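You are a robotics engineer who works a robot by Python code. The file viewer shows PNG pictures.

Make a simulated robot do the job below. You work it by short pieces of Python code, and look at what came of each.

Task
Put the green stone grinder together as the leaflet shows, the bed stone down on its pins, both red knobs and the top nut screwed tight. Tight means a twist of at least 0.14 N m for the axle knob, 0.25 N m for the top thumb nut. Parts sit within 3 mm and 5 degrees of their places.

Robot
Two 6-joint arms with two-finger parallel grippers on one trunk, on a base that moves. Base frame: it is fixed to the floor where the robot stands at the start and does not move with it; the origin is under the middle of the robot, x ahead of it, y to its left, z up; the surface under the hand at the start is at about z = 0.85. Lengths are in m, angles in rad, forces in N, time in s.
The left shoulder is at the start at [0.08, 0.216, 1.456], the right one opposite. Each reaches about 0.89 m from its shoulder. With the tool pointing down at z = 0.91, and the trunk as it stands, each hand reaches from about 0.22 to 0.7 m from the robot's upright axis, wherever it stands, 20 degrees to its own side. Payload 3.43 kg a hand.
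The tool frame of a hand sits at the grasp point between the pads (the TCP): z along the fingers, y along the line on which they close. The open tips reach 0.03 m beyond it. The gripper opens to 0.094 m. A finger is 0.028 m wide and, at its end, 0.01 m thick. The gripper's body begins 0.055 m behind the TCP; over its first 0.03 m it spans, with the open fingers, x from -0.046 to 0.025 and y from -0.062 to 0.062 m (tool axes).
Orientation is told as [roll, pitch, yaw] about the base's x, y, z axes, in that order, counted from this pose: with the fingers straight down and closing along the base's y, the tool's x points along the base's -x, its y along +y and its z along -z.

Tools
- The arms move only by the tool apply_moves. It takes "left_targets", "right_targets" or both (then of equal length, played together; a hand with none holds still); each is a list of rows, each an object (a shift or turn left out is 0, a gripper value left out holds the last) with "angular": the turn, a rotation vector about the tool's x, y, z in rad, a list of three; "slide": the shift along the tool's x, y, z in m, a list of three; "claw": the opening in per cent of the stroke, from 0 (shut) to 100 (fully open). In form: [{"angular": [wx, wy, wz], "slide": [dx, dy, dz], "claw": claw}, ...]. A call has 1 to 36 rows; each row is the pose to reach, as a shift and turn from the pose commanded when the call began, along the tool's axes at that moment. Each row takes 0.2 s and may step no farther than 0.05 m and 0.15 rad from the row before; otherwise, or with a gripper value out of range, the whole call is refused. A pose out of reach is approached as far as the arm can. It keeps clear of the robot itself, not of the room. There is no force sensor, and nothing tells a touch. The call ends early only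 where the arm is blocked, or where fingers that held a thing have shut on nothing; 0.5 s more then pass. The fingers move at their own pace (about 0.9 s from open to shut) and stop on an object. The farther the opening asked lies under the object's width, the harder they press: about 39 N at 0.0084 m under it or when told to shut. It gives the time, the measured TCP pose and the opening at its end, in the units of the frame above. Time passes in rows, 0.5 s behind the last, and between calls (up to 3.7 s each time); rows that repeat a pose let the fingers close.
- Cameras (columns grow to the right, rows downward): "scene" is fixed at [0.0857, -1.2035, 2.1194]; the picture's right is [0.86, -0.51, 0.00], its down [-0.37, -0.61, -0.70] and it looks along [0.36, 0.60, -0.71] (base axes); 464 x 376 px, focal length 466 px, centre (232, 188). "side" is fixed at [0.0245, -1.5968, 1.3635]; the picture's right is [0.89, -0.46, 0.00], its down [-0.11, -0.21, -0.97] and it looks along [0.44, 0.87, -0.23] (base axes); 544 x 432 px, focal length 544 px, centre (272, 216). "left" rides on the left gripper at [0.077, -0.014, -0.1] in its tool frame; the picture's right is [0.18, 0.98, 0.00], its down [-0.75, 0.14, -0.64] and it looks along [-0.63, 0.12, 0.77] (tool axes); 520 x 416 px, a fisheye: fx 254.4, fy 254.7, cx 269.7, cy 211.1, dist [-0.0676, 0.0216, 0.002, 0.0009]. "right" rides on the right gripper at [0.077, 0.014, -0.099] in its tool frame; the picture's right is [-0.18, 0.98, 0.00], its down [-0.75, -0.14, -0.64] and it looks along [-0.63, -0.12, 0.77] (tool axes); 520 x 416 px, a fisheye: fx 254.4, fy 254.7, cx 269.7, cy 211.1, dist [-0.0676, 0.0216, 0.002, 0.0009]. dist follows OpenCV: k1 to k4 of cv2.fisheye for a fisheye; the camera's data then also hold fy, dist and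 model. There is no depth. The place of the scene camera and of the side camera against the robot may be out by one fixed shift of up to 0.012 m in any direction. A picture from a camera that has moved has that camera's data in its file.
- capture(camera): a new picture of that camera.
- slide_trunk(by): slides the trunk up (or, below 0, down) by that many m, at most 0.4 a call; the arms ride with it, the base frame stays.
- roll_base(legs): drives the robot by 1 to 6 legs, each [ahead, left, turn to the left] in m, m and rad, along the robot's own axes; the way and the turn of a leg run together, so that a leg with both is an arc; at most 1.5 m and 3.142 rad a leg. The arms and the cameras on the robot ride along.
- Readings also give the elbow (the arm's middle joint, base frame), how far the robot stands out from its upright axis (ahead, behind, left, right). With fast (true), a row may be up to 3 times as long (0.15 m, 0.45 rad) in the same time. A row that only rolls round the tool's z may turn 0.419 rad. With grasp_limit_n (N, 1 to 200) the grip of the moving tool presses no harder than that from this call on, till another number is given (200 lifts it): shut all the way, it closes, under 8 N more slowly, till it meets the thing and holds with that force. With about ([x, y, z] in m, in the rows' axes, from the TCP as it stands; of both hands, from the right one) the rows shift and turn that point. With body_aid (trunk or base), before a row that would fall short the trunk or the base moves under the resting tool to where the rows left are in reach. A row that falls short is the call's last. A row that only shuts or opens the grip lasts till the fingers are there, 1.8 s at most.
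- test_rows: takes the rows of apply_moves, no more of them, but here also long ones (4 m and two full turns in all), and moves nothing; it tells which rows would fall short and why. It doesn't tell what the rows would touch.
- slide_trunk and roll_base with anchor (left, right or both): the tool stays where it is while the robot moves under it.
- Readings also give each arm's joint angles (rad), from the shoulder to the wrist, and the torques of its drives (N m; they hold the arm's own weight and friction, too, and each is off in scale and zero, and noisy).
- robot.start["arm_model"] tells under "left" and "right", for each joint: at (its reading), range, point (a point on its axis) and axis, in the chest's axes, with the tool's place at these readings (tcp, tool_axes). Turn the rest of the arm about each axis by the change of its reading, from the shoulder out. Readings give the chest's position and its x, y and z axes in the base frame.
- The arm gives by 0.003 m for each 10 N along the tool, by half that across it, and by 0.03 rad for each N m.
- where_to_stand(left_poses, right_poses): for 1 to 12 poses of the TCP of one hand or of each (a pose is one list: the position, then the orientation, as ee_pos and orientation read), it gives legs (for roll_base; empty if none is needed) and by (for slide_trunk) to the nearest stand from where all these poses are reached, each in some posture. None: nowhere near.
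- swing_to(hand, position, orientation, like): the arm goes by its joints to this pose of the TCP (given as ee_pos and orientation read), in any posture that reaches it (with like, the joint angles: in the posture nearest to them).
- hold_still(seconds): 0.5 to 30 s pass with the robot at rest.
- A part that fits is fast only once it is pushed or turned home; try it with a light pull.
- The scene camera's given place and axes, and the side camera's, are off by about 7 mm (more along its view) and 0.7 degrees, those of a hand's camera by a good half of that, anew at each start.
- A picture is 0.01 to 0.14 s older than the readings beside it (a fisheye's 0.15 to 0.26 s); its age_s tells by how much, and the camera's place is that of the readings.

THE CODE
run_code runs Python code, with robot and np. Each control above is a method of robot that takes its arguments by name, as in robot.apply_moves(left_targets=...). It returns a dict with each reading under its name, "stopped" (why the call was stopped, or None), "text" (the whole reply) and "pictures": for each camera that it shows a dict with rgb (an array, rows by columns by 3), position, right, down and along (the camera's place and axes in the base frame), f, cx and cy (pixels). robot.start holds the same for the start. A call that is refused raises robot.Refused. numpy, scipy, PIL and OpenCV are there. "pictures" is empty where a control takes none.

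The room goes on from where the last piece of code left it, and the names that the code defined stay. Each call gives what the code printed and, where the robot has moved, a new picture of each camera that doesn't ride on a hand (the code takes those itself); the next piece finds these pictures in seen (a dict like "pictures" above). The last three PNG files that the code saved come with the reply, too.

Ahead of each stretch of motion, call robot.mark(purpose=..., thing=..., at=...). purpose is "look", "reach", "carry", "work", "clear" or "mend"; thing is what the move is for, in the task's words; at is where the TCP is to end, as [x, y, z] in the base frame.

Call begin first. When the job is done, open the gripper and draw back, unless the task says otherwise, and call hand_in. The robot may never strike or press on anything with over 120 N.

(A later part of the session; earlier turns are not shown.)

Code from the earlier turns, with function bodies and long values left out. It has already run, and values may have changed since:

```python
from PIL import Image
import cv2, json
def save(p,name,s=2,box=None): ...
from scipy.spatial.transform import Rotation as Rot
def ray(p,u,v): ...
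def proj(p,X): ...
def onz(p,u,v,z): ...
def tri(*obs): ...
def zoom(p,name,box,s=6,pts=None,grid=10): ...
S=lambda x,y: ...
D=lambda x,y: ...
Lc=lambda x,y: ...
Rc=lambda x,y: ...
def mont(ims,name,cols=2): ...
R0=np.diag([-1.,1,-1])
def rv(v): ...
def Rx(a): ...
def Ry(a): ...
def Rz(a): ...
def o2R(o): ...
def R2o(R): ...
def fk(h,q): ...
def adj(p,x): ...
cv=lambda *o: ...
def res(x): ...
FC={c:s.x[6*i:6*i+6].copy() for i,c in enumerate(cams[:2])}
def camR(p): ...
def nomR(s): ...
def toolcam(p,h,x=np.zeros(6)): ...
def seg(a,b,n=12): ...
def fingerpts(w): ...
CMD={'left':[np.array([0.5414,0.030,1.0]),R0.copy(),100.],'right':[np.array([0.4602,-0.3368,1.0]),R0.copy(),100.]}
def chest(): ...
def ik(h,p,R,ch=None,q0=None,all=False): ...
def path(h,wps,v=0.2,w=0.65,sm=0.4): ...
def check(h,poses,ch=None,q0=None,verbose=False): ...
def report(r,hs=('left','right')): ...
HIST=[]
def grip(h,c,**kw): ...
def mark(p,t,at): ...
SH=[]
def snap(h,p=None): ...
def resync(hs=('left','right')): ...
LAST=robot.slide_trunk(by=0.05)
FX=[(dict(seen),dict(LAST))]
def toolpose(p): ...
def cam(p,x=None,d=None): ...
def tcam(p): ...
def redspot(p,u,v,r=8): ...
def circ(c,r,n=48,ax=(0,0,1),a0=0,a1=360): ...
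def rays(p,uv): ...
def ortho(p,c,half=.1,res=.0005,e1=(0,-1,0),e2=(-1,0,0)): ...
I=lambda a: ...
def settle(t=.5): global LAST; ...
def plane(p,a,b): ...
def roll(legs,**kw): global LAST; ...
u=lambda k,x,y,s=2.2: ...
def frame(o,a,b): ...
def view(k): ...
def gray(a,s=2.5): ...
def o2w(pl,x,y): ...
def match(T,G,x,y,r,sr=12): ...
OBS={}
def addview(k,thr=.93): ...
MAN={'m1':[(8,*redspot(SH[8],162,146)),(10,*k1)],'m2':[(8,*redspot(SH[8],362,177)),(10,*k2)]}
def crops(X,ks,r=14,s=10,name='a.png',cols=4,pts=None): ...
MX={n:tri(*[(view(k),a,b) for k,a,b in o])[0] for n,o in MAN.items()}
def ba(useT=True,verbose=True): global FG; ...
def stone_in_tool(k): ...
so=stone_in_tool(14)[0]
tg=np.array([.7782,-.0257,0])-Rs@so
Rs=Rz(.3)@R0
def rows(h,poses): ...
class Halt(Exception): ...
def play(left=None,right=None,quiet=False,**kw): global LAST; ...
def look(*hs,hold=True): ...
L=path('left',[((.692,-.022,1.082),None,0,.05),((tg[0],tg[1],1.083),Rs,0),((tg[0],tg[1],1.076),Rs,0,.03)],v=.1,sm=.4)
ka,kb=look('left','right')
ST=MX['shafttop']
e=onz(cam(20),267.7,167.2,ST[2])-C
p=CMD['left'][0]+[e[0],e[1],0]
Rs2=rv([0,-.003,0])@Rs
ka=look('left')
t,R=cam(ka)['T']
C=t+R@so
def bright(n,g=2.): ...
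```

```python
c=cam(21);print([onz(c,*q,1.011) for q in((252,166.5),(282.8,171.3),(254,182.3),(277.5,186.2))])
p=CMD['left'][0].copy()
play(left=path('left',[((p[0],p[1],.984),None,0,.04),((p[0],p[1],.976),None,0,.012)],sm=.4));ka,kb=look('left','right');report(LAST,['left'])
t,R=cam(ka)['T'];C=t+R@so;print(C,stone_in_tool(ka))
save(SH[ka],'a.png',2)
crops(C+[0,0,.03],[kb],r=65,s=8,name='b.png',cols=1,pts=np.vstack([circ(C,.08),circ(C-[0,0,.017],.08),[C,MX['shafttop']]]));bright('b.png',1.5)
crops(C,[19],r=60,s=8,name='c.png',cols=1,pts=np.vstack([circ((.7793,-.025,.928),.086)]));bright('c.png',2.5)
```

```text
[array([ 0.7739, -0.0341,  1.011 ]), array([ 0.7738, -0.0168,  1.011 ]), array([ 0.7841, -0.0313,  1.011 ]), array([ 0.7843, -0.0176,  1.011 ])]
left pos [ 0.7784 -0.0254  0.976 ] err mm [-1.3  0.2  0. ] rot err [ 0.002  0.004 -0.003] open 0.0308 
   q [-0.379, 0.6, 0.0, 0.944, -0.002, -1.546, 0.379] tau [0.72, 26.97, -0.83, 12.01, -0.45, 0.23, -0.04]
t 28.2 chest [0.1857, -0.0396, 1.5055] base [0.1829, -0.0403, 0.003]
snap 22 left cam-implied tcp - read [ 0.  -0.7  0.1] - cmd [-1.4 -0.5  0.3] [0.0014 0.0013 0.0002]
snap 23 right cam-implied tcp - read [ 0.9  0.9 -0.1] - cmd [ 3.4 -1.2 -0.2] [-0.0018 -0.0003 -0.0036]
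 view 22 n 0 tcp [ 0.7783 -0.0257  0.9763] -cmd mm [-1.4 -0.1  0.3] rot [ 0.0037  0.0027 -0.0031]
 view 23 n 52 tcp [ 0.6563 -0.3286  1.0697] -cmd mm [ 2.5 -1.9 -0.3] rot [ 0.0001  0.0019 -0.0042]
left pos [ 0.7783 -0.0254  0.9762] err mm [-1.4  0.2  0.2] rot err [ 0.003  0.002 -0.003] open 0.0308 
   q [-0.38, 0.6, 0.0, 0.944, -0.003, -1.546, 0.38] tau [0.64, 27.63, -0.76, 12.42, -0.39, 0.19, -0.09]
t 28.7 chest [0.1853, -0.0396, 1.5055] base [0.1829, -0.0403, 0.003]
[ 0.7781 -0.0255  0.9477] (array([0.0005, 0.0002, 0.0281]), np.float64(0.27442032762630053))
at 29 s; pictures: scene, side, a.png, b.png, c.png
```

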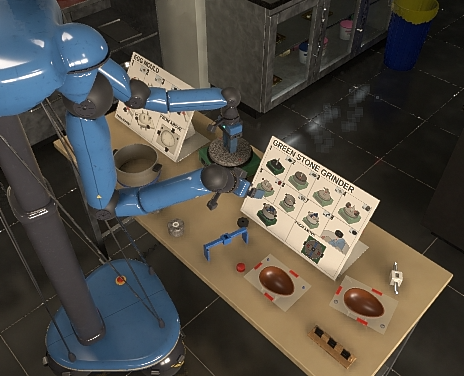

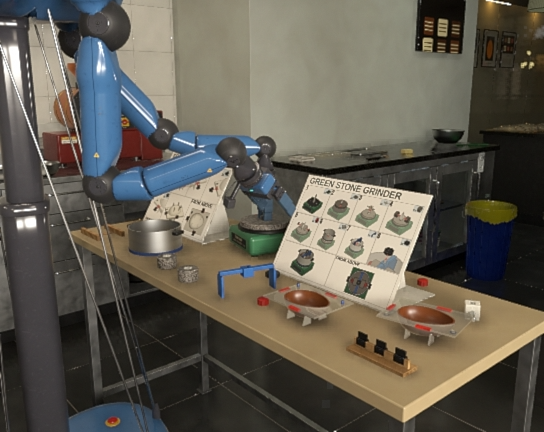

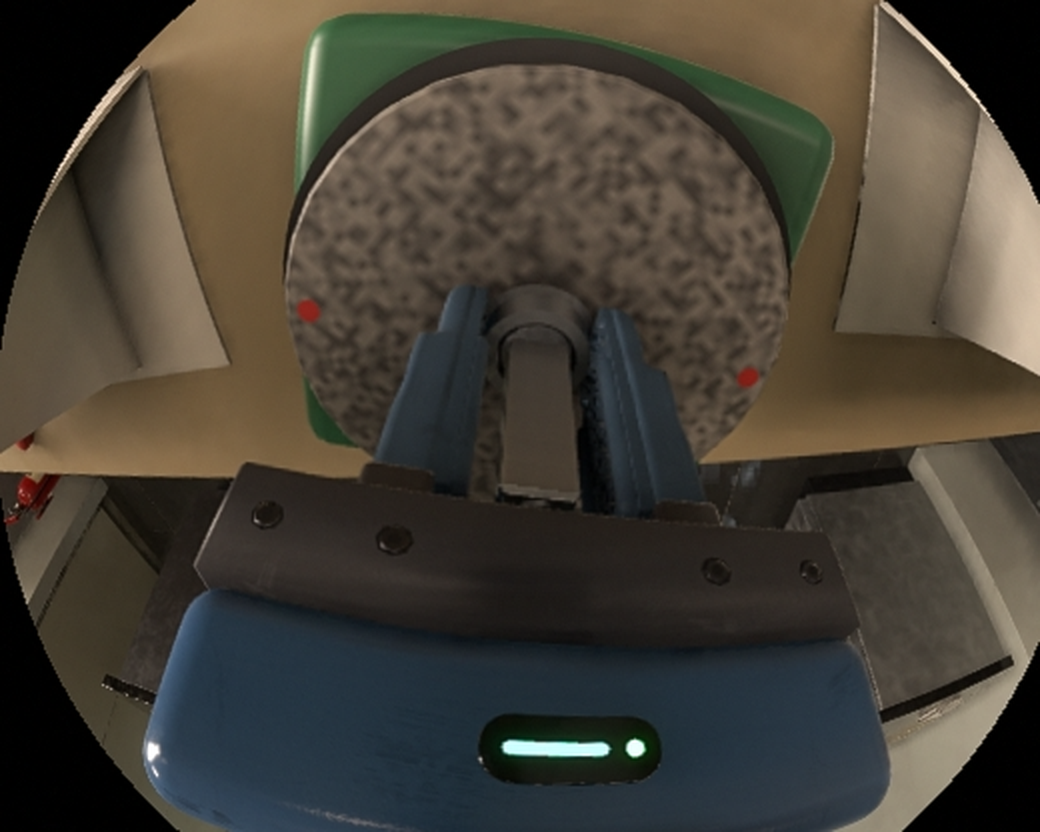

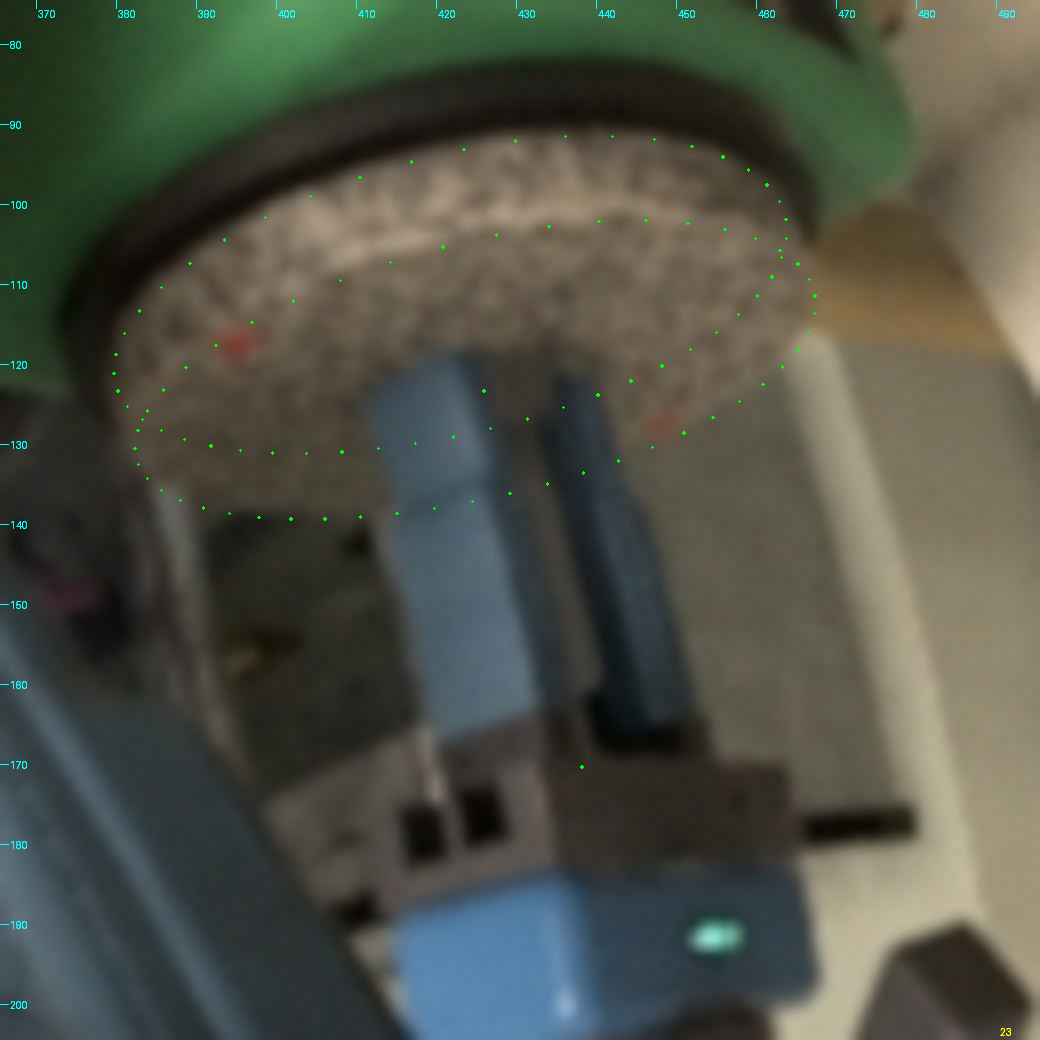

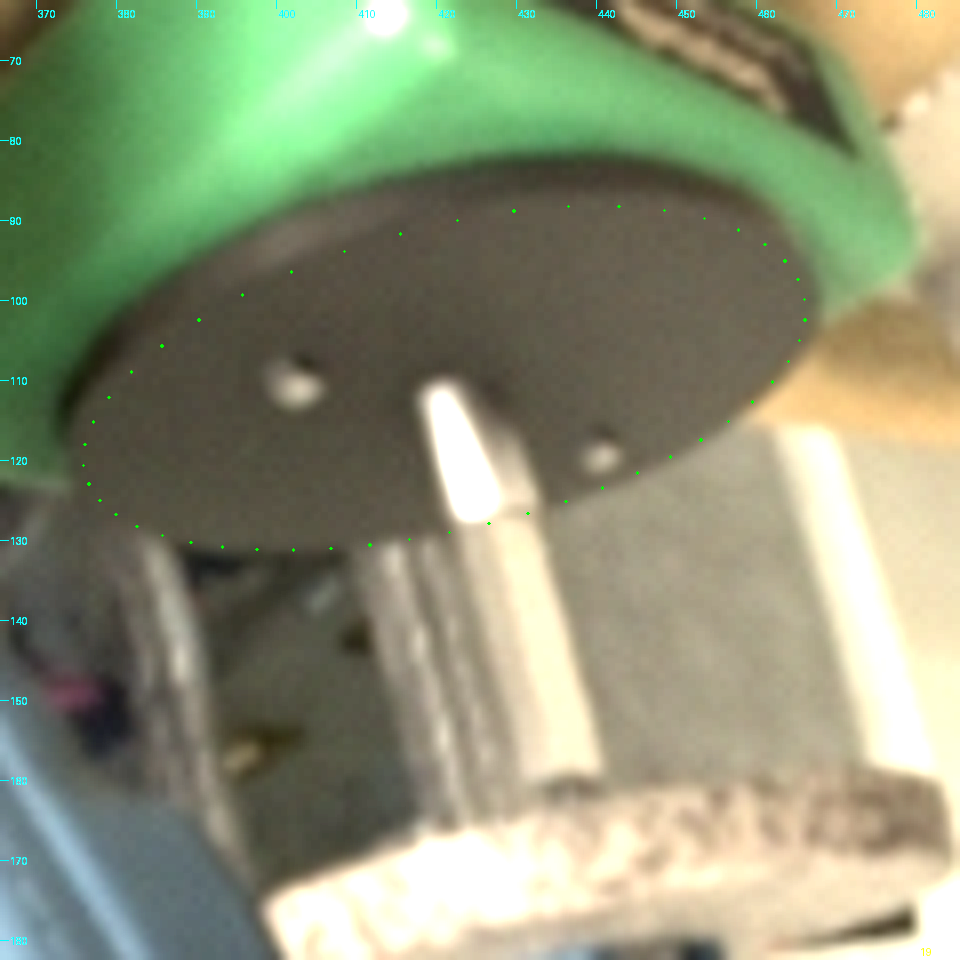

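```python
play(left=path('left',[((p[0]+.0005,p[1],.9712),None,0,.008)],sm=.4));ka=look('left');report(LAST,['left'])
t,R=cam(ka)['T'];C=t+R@so;print(C,stone_in_tool(ka))
```

```text
left pos [ 0.7785 -0.0263  0.9744] err mm [-1.7 -0.7  3.2] rot err [ 0.     0.004 -0.003] open 0.0309 
   q [-0.377, 0.606, 0.0, 0.925, 0.0, -1.532, 0.375] tau [0.82, 25.32, -0.76, 11.92, -0.5, 0.82, -0.04]
t 30.0 chest [0.1856, -0.0389, 1.5055] base [0.1828, -0.0402, 0.003]
snap 24 left cam-implied tcp - read [-0.2  1.4 -0.4] - cmd [-2.   0.7  2.8] [ 0.0018 -0.0016 -0.0016]
 view 24 n 0 tcp [ 0.7784 -0.0256  0.9742] -cmd mm [-1.8  0.   3. ] rot [ 0.0009  0.0032 -0.004 ]
left pos [ 0.7785 -0.0263  0.9744] err mm [-1.7 -0.7  3.2] rot err [ 0.     0.004 -0.003] open 0.0308 
   q [-0.377, 0.606, 0.0, 0.925, 0.0, -1.532, 0.377] tau [0.93, 25.78, -0.65, 10.85, -0.44, 0.9, -0.03]
t 30.5 chest [0.1855, -0.0388, 1.5055] base [0.1829, -0.0403, 0.003]
[ 0.7782 -0.0254  0.9456] (array([0.0005, 0.0001, 0.0281]), np.float64(0.221032857823242))
at 31 s; pictures: scene, side
```

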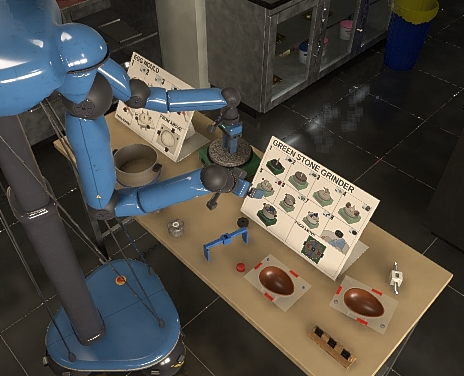

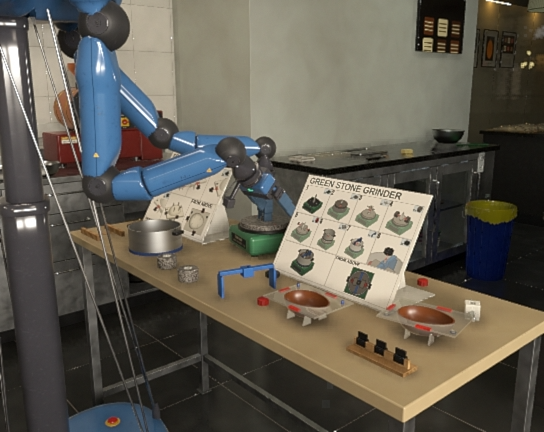

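```python
mark('clear','bed stone',(.66,-.0,1.07))
play(left=[(np.array([.7795,-.0256,.9735]),CMD['left'][1],30),(np.array([.7793,-.0256,.975]),CMD['left'][1],55),(np.array([.7793,-.0256,.976]),CMD['left'][1],55)])
ka=look('left')
t,R=cam(ka)['T'];s_=stone_in_tool(ka);print(t+R@s_[0],s_)
save(SH[ka],'a.png',2)
```

```text
left pos [ 0.7775 -0.0261  0.9773] err mm [-1.8 -0.5  1.3] rot err [ 0.     0.004 -0.003] open 0.0517 
   q [-0.377, 0.604, 0.0, 0.939, 0.0, -1.543, 0.377] tau [0.64, 21.36, -0.83, 9.25, -0.28, -0.05, -0.21]
t 31.6 chest [0.1859, -0.0391, 1.5055] base [0.183, -0.0403, 0.003]
snap 25 left cam-implied tcp - read [ 0.4 -0.8  1.4] - cmd [ 0.  -0.5  1.1] [ 0.0002 -0.0024 -0.0018]
 view 25 n 0 tcp [ 0.7791 -0.0257  0.9764] -cmd mm [-0.2 -0.1  0.4] rot [ 0.0011  0.0028 -0.0041]
[ 0.7783 -0.025   0.9458] (array([0.0008, 0.0006, 0.0306]), np.float64(0.050813484330341094))
at 32 s; pictures: scene, side, a.png
```

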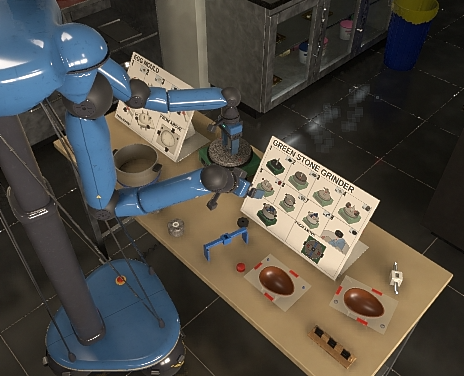

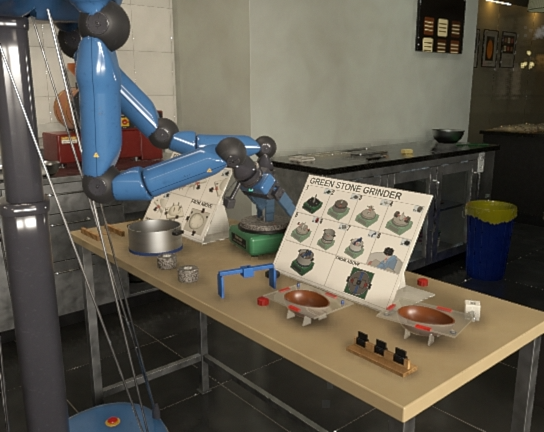

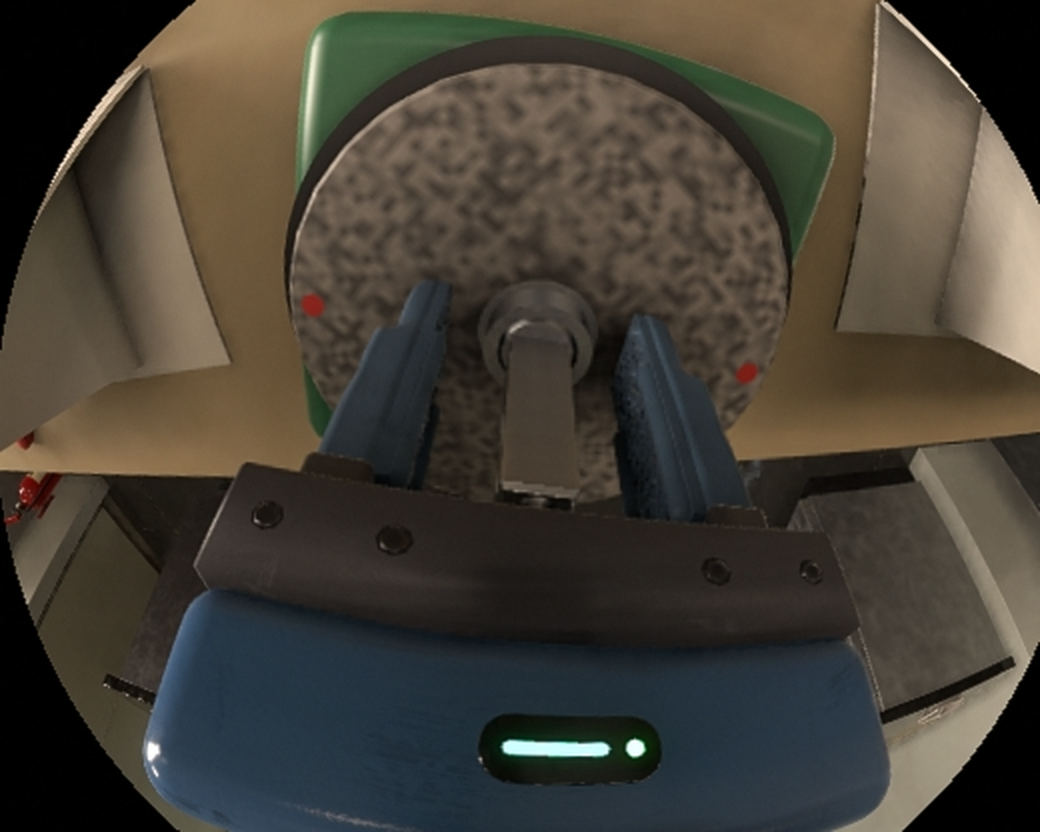

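```python
sc2,sd2=view('scene'),view('side')
q=redspot(SH[25],13,220,7);print(q,tri((cam(25),*q),(sd2,422.3,281.8)),onz(sd2,422.3,281.8,.858))
print('knob1',tri((cam(9),*redspot(SH[9],98,57,14)),(sd2,262.4,301),(sc2,*redspot(sc2,240,267,7))))
print('hub',tri((sc2,396.4,274.7),(sd2,472.3,302.6)),onz(sc2,394.9,262,.867),onz(sc2,396.2,293.5,.867))
print('back edge',onz(sd2,405,270.5,.85),onz(sd2,441,280.8,.85),onz(cam(25),0,234.5,.85),onz(cam(25),100,237.5,.85),onz(cam(25),519,216,.85),onz(sc2,452.3,274,.85))
print('front edge',onz(sc2,53,142,.85),onz(sc2,315,374,.85),onz(sd2,403.5,407,.85),onz(cam(1),165,127,.85),onz(cam(1),330,51,.85),onz(cam(11),330,1,.85))
print('legs',onz(sc2,104,260,0),onz(sd2,205,390,0),onz(sc2,431,232,0),onz(sc2,463,246,0),onz(sc2,257,116,0))
I(np.clip(ortho(sc2,(1.3,-.3,0),1.5,.004)*2.,0,255).astype(np.uint8)).save('a.png')
mont([I(np.clip(ortho(c,(1.3,-.5,0),1.5,.005)*2.,0,255).astype(np.uint8)) for c in(sd2,cam(3),cam(25),cam(18))],'b.png')
s2=adj(seen['side'],FC['side']);G=np.array([.7792,-.0252,0])
mont(crops(G+[0,0,.94],[s2],r=35,s=10,name=None,pts=np.vstack([circ(G+[0,0,.944],.08),circ(G+[0,0,.928],.08)]))+crops(G+[0,0,.94],['side'],r=35,s=10,name=None,pts=np.vstack([circ(G+[0,0,.928],.088)])),'c.png')
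```

```text
(np.float64(10.983026874115984), np.float64(221.26025459688827)) (array([ 1.0088, -0.5321,  0.8575]), [0.0038, 0.0038]) [ 0.9996 -0.5398  0.858 ]
knob1 (array([ 0.5635, -0.4614,  0.8568]), [0.0015, 0.0018, 0.0004])
hub (array([ 0.9594, -0.7495,  0.8826]), [0.0005, 0.0005]) [ 1.0011 -0.7053  0.867 ] [ 0.9199 -0.7934  0.867 ]
back edge [ 1.035  -0.4278  0.85  ] [ 1.0658 -0.5402  0.85  ] [ 1.1013 -0.6813  0.85  ] [ 0.9979 -0.2617  0.85  ] [0.812  0.4977 0.85  ] [ 1.139  -0.8273  0.85  ]
front edge [0.2178 0.4826 0.85  ] [ 0.5579 -0.8596  0.85  ] [ 0.5778 -0.9708  0.85  ] [ 0.4492 -0.4559  0.85  ] [ 0.4024 -0.2692  0.85  ] [0.3305 0.0637 0.85  ]
legs [0.2632 0.4646 0.    ] [0.7588 0.5821 0.    ] [ 1.9693 -0.315   0.    ] [ 2.0474 -0.4796  0.    ] [1.7028 1.1381 0.    ]
at 32 s; pictures: a.png, b.png, c.png
```

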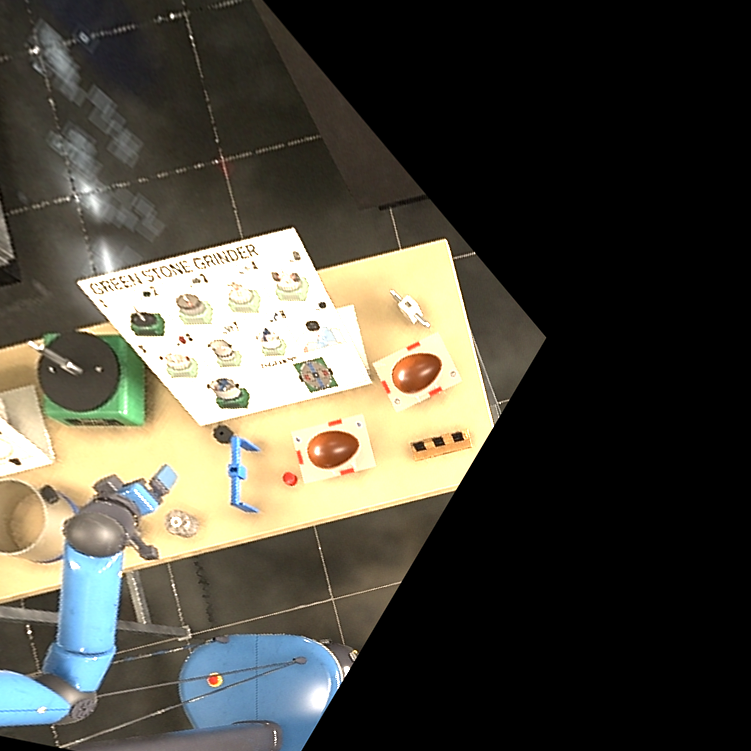

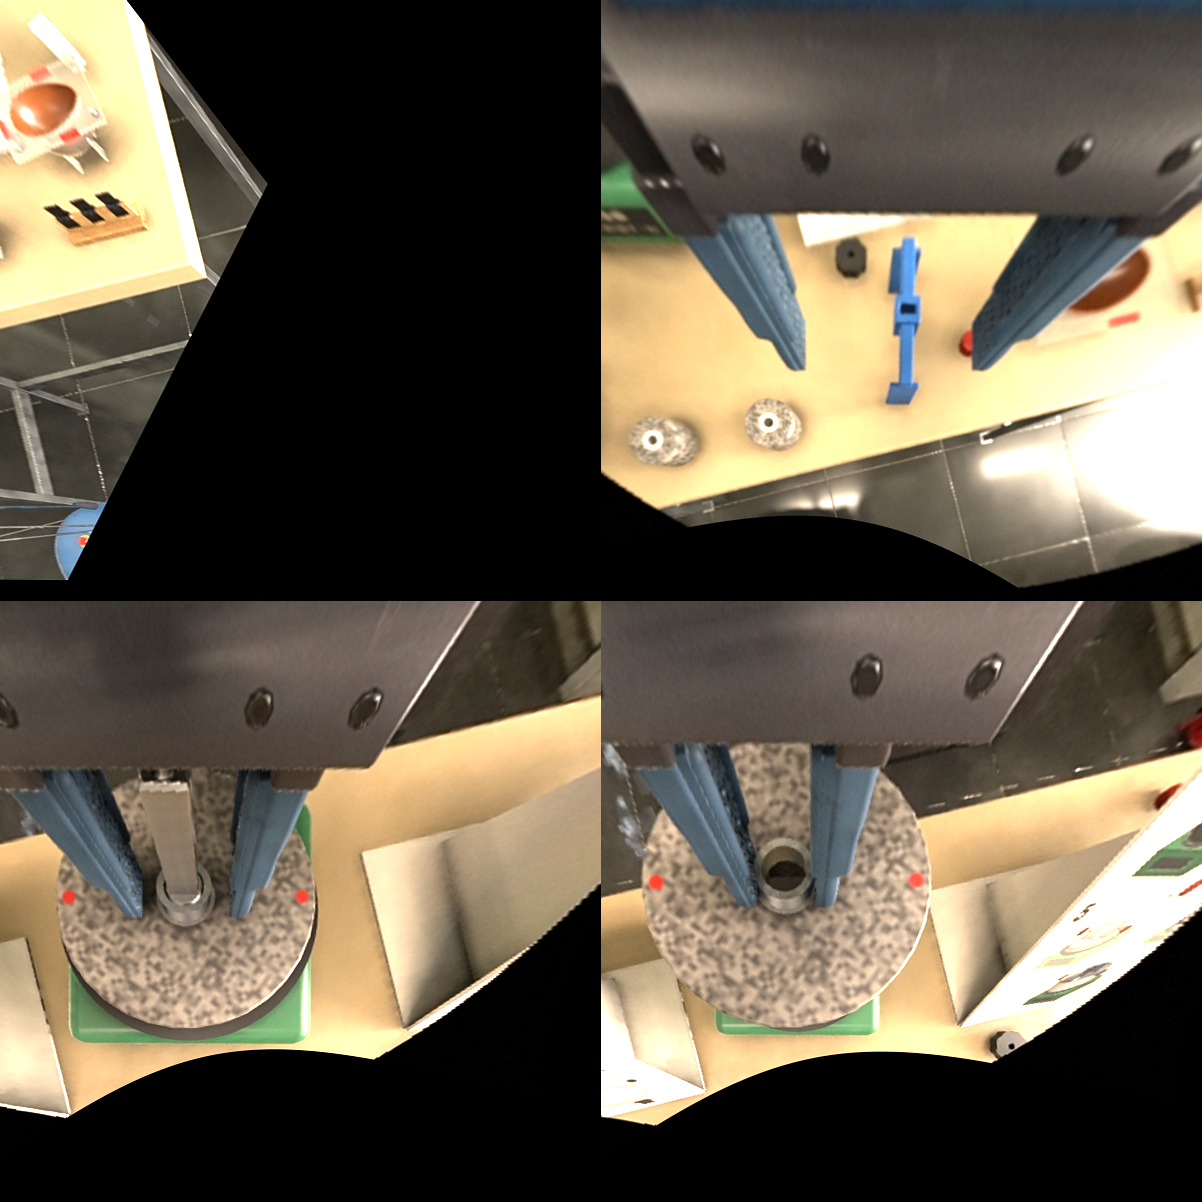

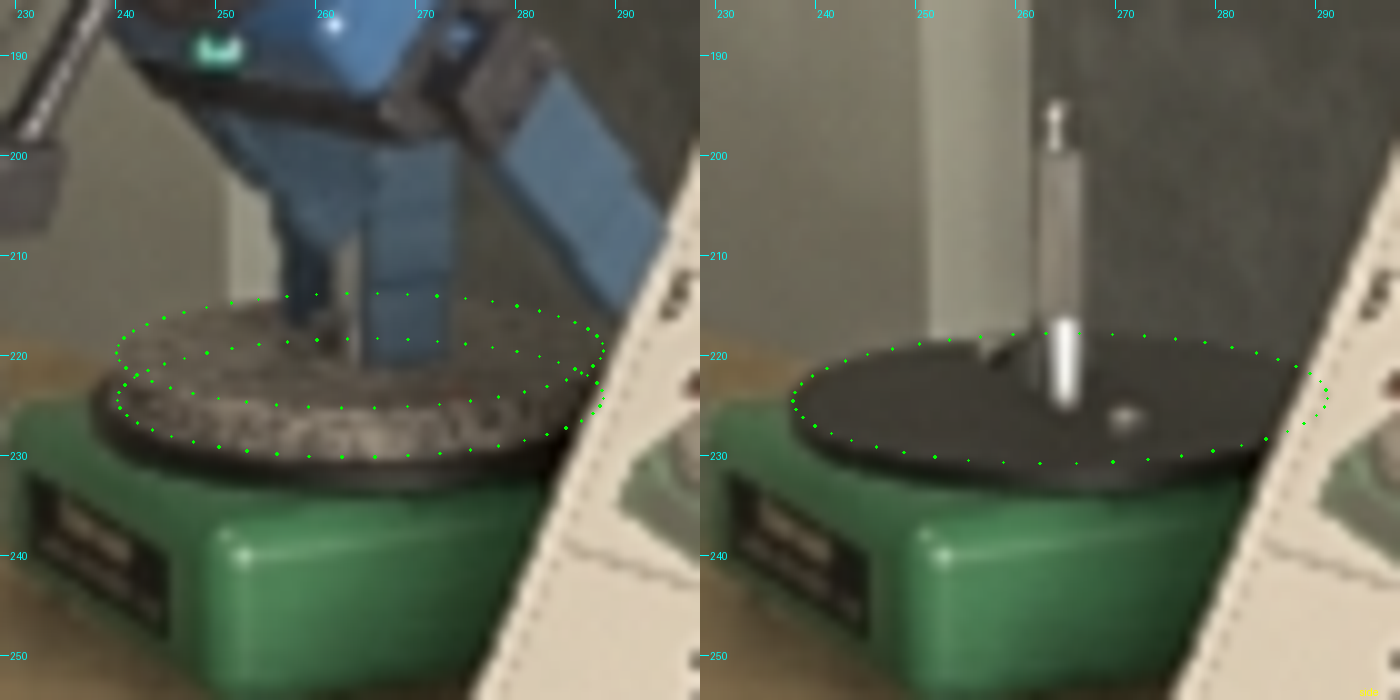

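```python
TO=np.array([.5778,-.9708,0]);TR_=Rz(13.9)
def T2W(u,v,z=0): return TO+TR_@np.array([u,v,z])
def W2T(p): return TR_.T@(np.array(p)-TO)
print([W2T(onz(cam(1),x,y,0)) for x,y in((25,278),(37,284),(60,287),(85,283),(157,117))])
ims=[]
for k in(1,3,9):
    a=np.clip(ortho(cam(k),T2W(.4,-.6),1.5,.005,e1=-TR_[:,1],e2=-TR_[:,0])*1.5,0,255).astype(np.uint8).copy()
    for uu,vv in((-.33,.05),(-.22,-.22),(.05,-.33),(.4,-.33),(.72,-.31)):
        cv2.circle(a,(int((1.5-(vv+.6))/.005),int((1.5-(uu-.4))/.005)),66,(0,255,0),1)
    ims.append(I(a))
mont(ims,'a.png',3)
KN2=np.array([1.003,-.537,.858]);HUB=np.array([.9594,-.7495,.8826])
def chs(u,v,hd,z): return (T2W(u,v,z),Rz(13.9+hd))
for st in((.72,-.31,105,1.31),(.74,-.29,100,1.34),(.76,-.27,100,1.36),(.76,-.27,105,1.35)):
    ch=chs(*st);Rk=Rz(13.9+140)@Ry(-87)@R0
    print(st,ik('left',KN2-Rk[:,2]*.02+[0,0,.008],Rk,ch,np.array([0,.4,0,1.2,0,-1.8,0])),ik('left',KN2-Rk[:,2]*.08+[0,0,.06],Rk,ch,np.array([0,.4,0,1.2,0,-1.8,0]))[1],ik('right',HUB+[0,0,.003],Rz(227)@R0,ch),ik('right',HUB+[0,0,.1],Rz(227)@R0,ch)[1],sep='\n  ')
```

```text
[array([ 0.4852, -3.8566,  0.    ]), array([ 0.6825, -3.5974,  0.    ]), array([ 0.8738, -2.8326,  0.    ]), array([ 0.9249, -2.0392,  0.    ]), array([0.0467, 0.0362, 0.    ])]
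(0.72, -0.31, 105, 1.31)
  (array([-0.6656,  0.5327,  0.    ,  0.7043, -1.6184, -1.2757,  1.9039]), np.float64(0.10027660702861596))
  0.3286788929268081
  (array([-0.7536,  0.6651,  0.    ,  1.1556, -0.    , -1.8208, -1.1331]), np.float64(0.18637943076258967))
  -0.060357638833921534
(0.74, -0.29, 100, 1.34)
  (array([-0.5669,  0.3878,  0.    ,  0.8426, -1.6243, -1.2652,  1.9114]), np.float64(0.16486826636536278))
  0.40777187020156536
  (array([-0.8727,  0.7536,  0.    ,  0.8999, -0.    , -1.6535, -1.1012]), np.float64(0.19618969368350114))
  0.08133005287487927
(0.76, -0.27, 100, 1.36)
  (array([-0.5418,  0.3233,  0.    ,  0.8732, -1.6447, -1.244 ,  1.9485]), np.float64(0.18123598444549305))
  0.4359245361492997
  (array([-0.9181,  0.7998,  0.    ,  0.7502, -0.    , -1.55  , -1.0559]), np.float64(0.11996898351166296))
  0.15757136617422374
(0.76, -0.27, 105, 1.35)
  (array([-0.6189,  0.382 ,  0.    ,  0.8166, -1.6479, -1.2343,  1.947 ]), np.float64(0.1515418017478043))
  0.4044604591814982
  (array([-0.8479,  0.7151,  0.    ,  0.9396, -0.    , -1.6547, -1.0388]), np.float64(0.2193912324117031))
  0.07835166870169497
at 32 s; pictures: a.png
```

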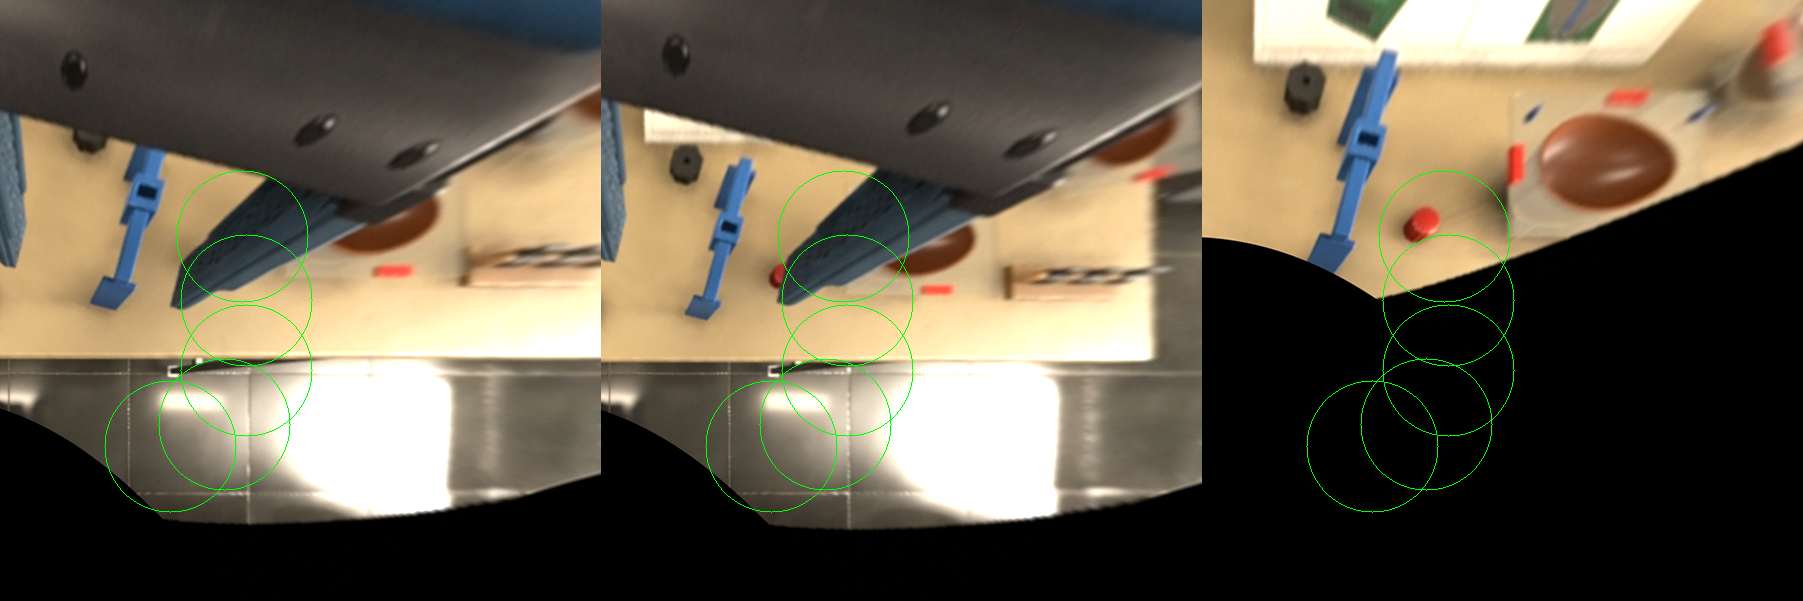

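```python
mark('clear','bed stone',(.58,.11,1.03))
L=path('left',[((.775,-.0256,.995),None,55,.08),((.70,-.02,1.02),None,55),((.58,.11,1.03),R0,55)],v=.2,sm=.5)
Rr=path('right',[((.60,-.32,1.03),Rz(-25)@R0,70)],v=.2,sm=.5)
print(check('left',L),check('right',Rr),len(L),len(Rr))
play(left=L,right=Rr)
def basepose():
    b=LAST['robot x, y, heading'];return np.array([b[0]+.0003,b[1]+.0038*.3,b[2]-.001])
def legs_to(pts,start=None):
    s=basepose() if start is None else np.array(start);out=[]
    for x,y,hd in pts:
        th=np.radians(hd)-s[2];d=rv([0,0,-s[2]-th/2])@np.array([x-s[0],y-s[1],0])
        k=1 if abs(th)<1e-6 else (th/2)/np.sin(th/2)
        out.append([round(float(d[0]*k),4),round(float(d[1]*k),4),round(float(th),4)]);s=np.array([x,y,np.radians(hd)])
    return out
def TS(u,v,hd): return (*T2W(u,v)[:2],13.9+hd)
lg=legs_to([TS(-.38,.04,0),TS(.047,-.40,90)]);print(lg)
mark('reach','hub with the two axles',HUB)
roll(lg);print(W2T([*basepose()[:2],0]))
a=snap('right');b=snap('left');save(a,'a.png',2);save(b,'b.png',2)
```

```text
(np.float64(0.024), np.float64(0.17), array([-0.2111, -0.0577,  0.    ,  2.0406, -0.    , -1.9827,  0.2087])) (np.float64(0.028), np.float64(0.14), array([ 0.1961, -0.0083,  0.    ,  1.9872,  0.    , -1.9787,  0.2426])) 11 11
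left pos [0.5803 0.1091 1.0308] err mm [ 0.3 -0.9  0.8] rot err [-0.     0.001  0.002] open 0.0517 
   q [-0.213, -0.056, 0.0, 2.044, 0.0, -1.988, 0.213] tau [-0.27, 8.87, -0.7, 8.89, -0.4, -0.25, -0.18]
right pos [ 0.6005 -0.3211  1.0295] err mm [ 0.5 -1.1 -0.5] rot err [-0.001  0.004 -0.006] open 0.0659 
   q [0.199, 0.0, 0.0, 1.981, -0.002, -1.984, 0.244] tau [1.24, 8.77, -0.73, 4.79, 0.11, -0.19, 0.07]
t 34.7 chest [0.186, -0.0392, 1.5055] base [0.1829, -0.0403, 0.003]
[[-0.1043, -0.9811, 0.2406], [-0.0102, -0.6809, 1.5708]]
left pos [ 0.4701 -1.0046  1.0305] err mm [ 2.9  1.1 -0.1] rot err [-0.     0.002 -0.001] open 0.0517 
   q [-0.215, -0.054, 0.0, 2.042, 0.0, -1.988, 0.213] tau [0.34, 8.47, -0.76, 8.8, -0.32, -0.14, -0.17]
right pos [ 0.8844 -0.8897  1.0309] err mm [2.4 0.9 0.3] rot err [-0.004 -0.    -0.007] open 0.0659 
   q [0.199, 0.0, 0.0, 1.981, 0.0, -1.983, 0.244] tau [1.66, 8.42, -0.73, 5.03, 0.1, -0.22, 0.16]
t 44.9 chest [0.7003, -1.3567, 1.5061] base [0.6994, -1.3559, 1.798]
[ 0.0261 -0.402   0.    ]
snap 26 right cam-implied tcp - read [0.8 0.3 1.1] - cmd [3.2 1.2 1.4] [ 0.0025 -0.0002  0.0002]
snap 27 left cam-implied tcp - read [-2.1  0.3  0.8] - cmd [0.8 1.4 0.7] [-0.0017  0.0011  0.0001]
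at 45 s; pictures: scene, side, a.png, b.png
```

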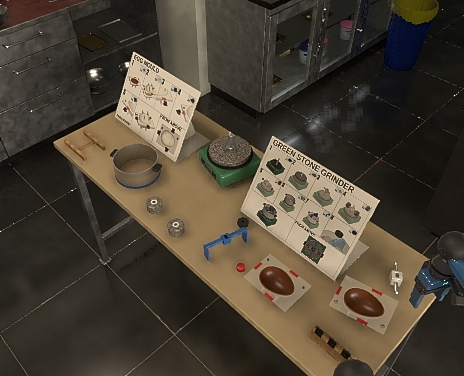

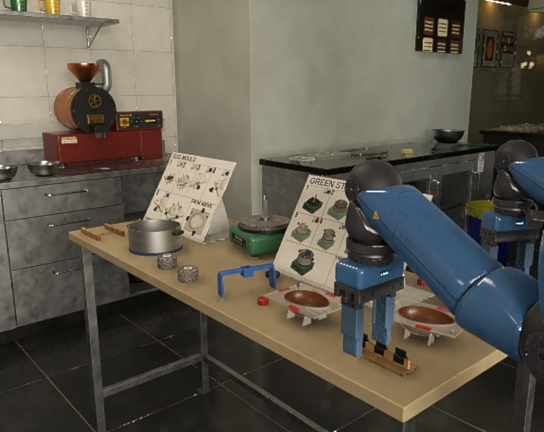

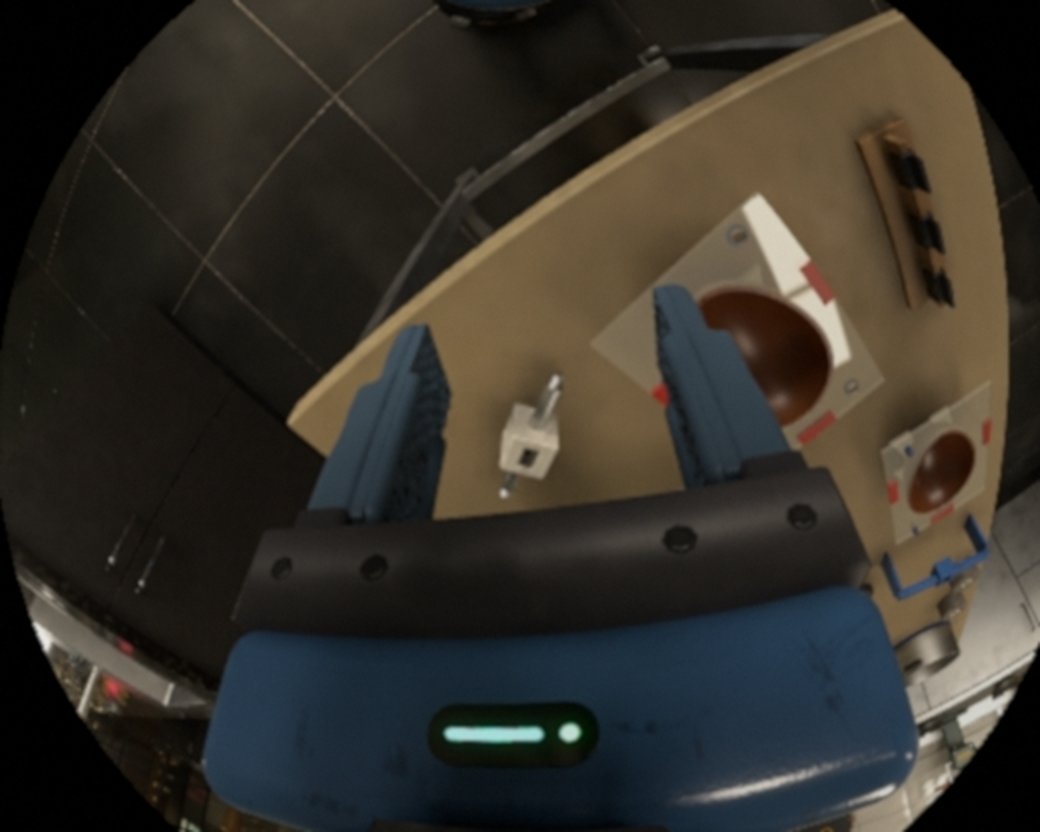

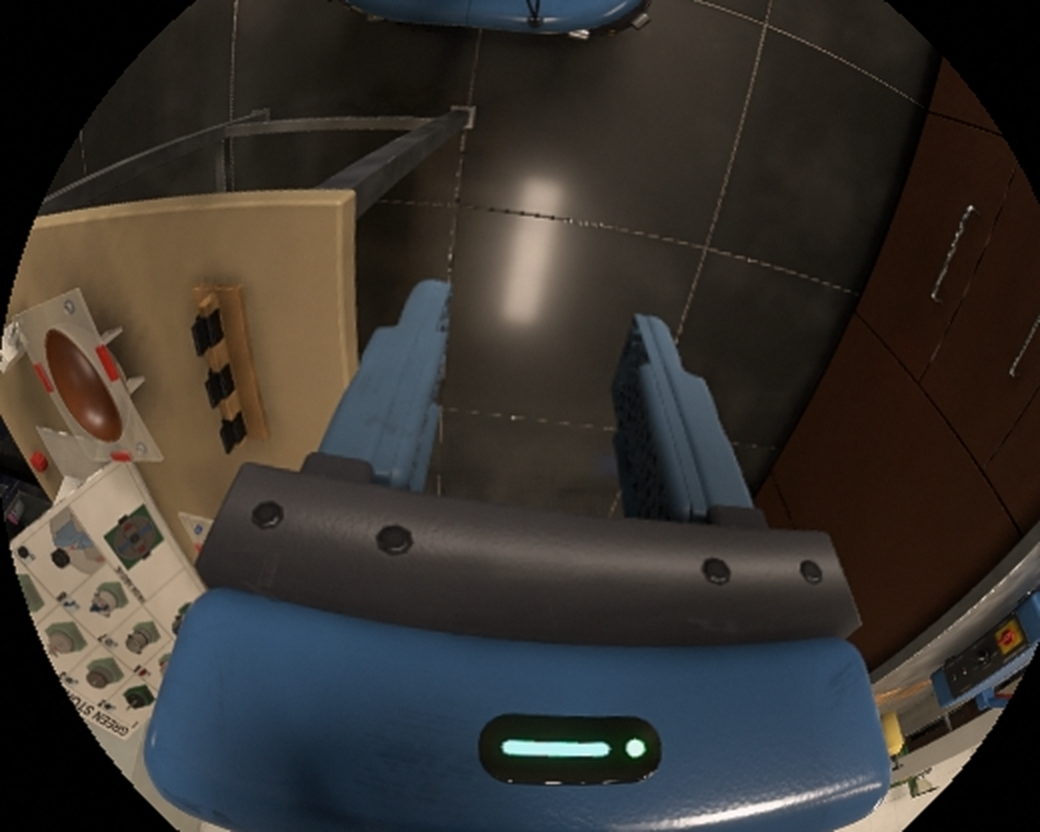

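```python
FX.append((dict(seen),dict(LAST)))
def sync(k,f=.7):
    h=SH[k]['h'];t,R=cam(k)['T'];CMD[h][0]=CMD[h][0]+f*(t-CMD[h][0])
sync(26);sync(27)
print(W2T(onz(cam(27),429,150,0)),tri((cam(27),*redspot(SH[27],19,231,7)),(sd2,422.3,281.8),(cam(25),*q)),tri((cam(26),263.7,228.3),(sc2,396.4,274.7),(sd2,472.3,302.6)))
play(right=path('right',[((.945,-.775,1.0),Rz(52)@R0,65),((.9594,-.7495,.945),Rz(47.3)@R0,62)],v=.2,sm=.5))
k=look('right');save(SH[k],'a.png',2)
mont(crops(HUB-[0,0,.015],[26],r=40,s=9,name=None)+crops(HUB-[0,0,.02],[k],r=90,s=5,name=None),'b.png')
```

```text
[-1.093   0.2613  0.    ] (array([ 1.0067, -0.5305,  0.8563]), [0.0048, 0.0025, 0.006]) (array([ 0.9571, -0.7497,  0.8852]), [0.003, 0.0005, 0.0025])
right pos [ 0.9605 -0.7503  0.9455] err mm [ 1.1 -0.8  0.5] rot err [-0.007 -0.004 -0.008] open 0.0598 
   q [0.365, 0.38, 0.0, 1.206, -0.005, -1.59, 0.613] tau [1.3, 15.24, -0.85, 5.13, 0.05, -0.13, 0.22]
t 46.8 chest [0.6997, -1.3571, 1.5051] base [0.699, -1.3561, 1.796]
snap 28 right cam-implied tcp - read [ 1.4 -1.9  0.6] - cmd [ 2.3 -3.1  1.3] [ 0.0014 -0.001  -0.0005]
 view 28 n 0 tcp [ 0.961  -0.7516  0.946 ] -cmd mm [ 1.6 -2.1  1. ] rot [-0.0034 -0.0049 -0.0078]
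at 47 s; pictures: scene, side, a.png, b.png
```

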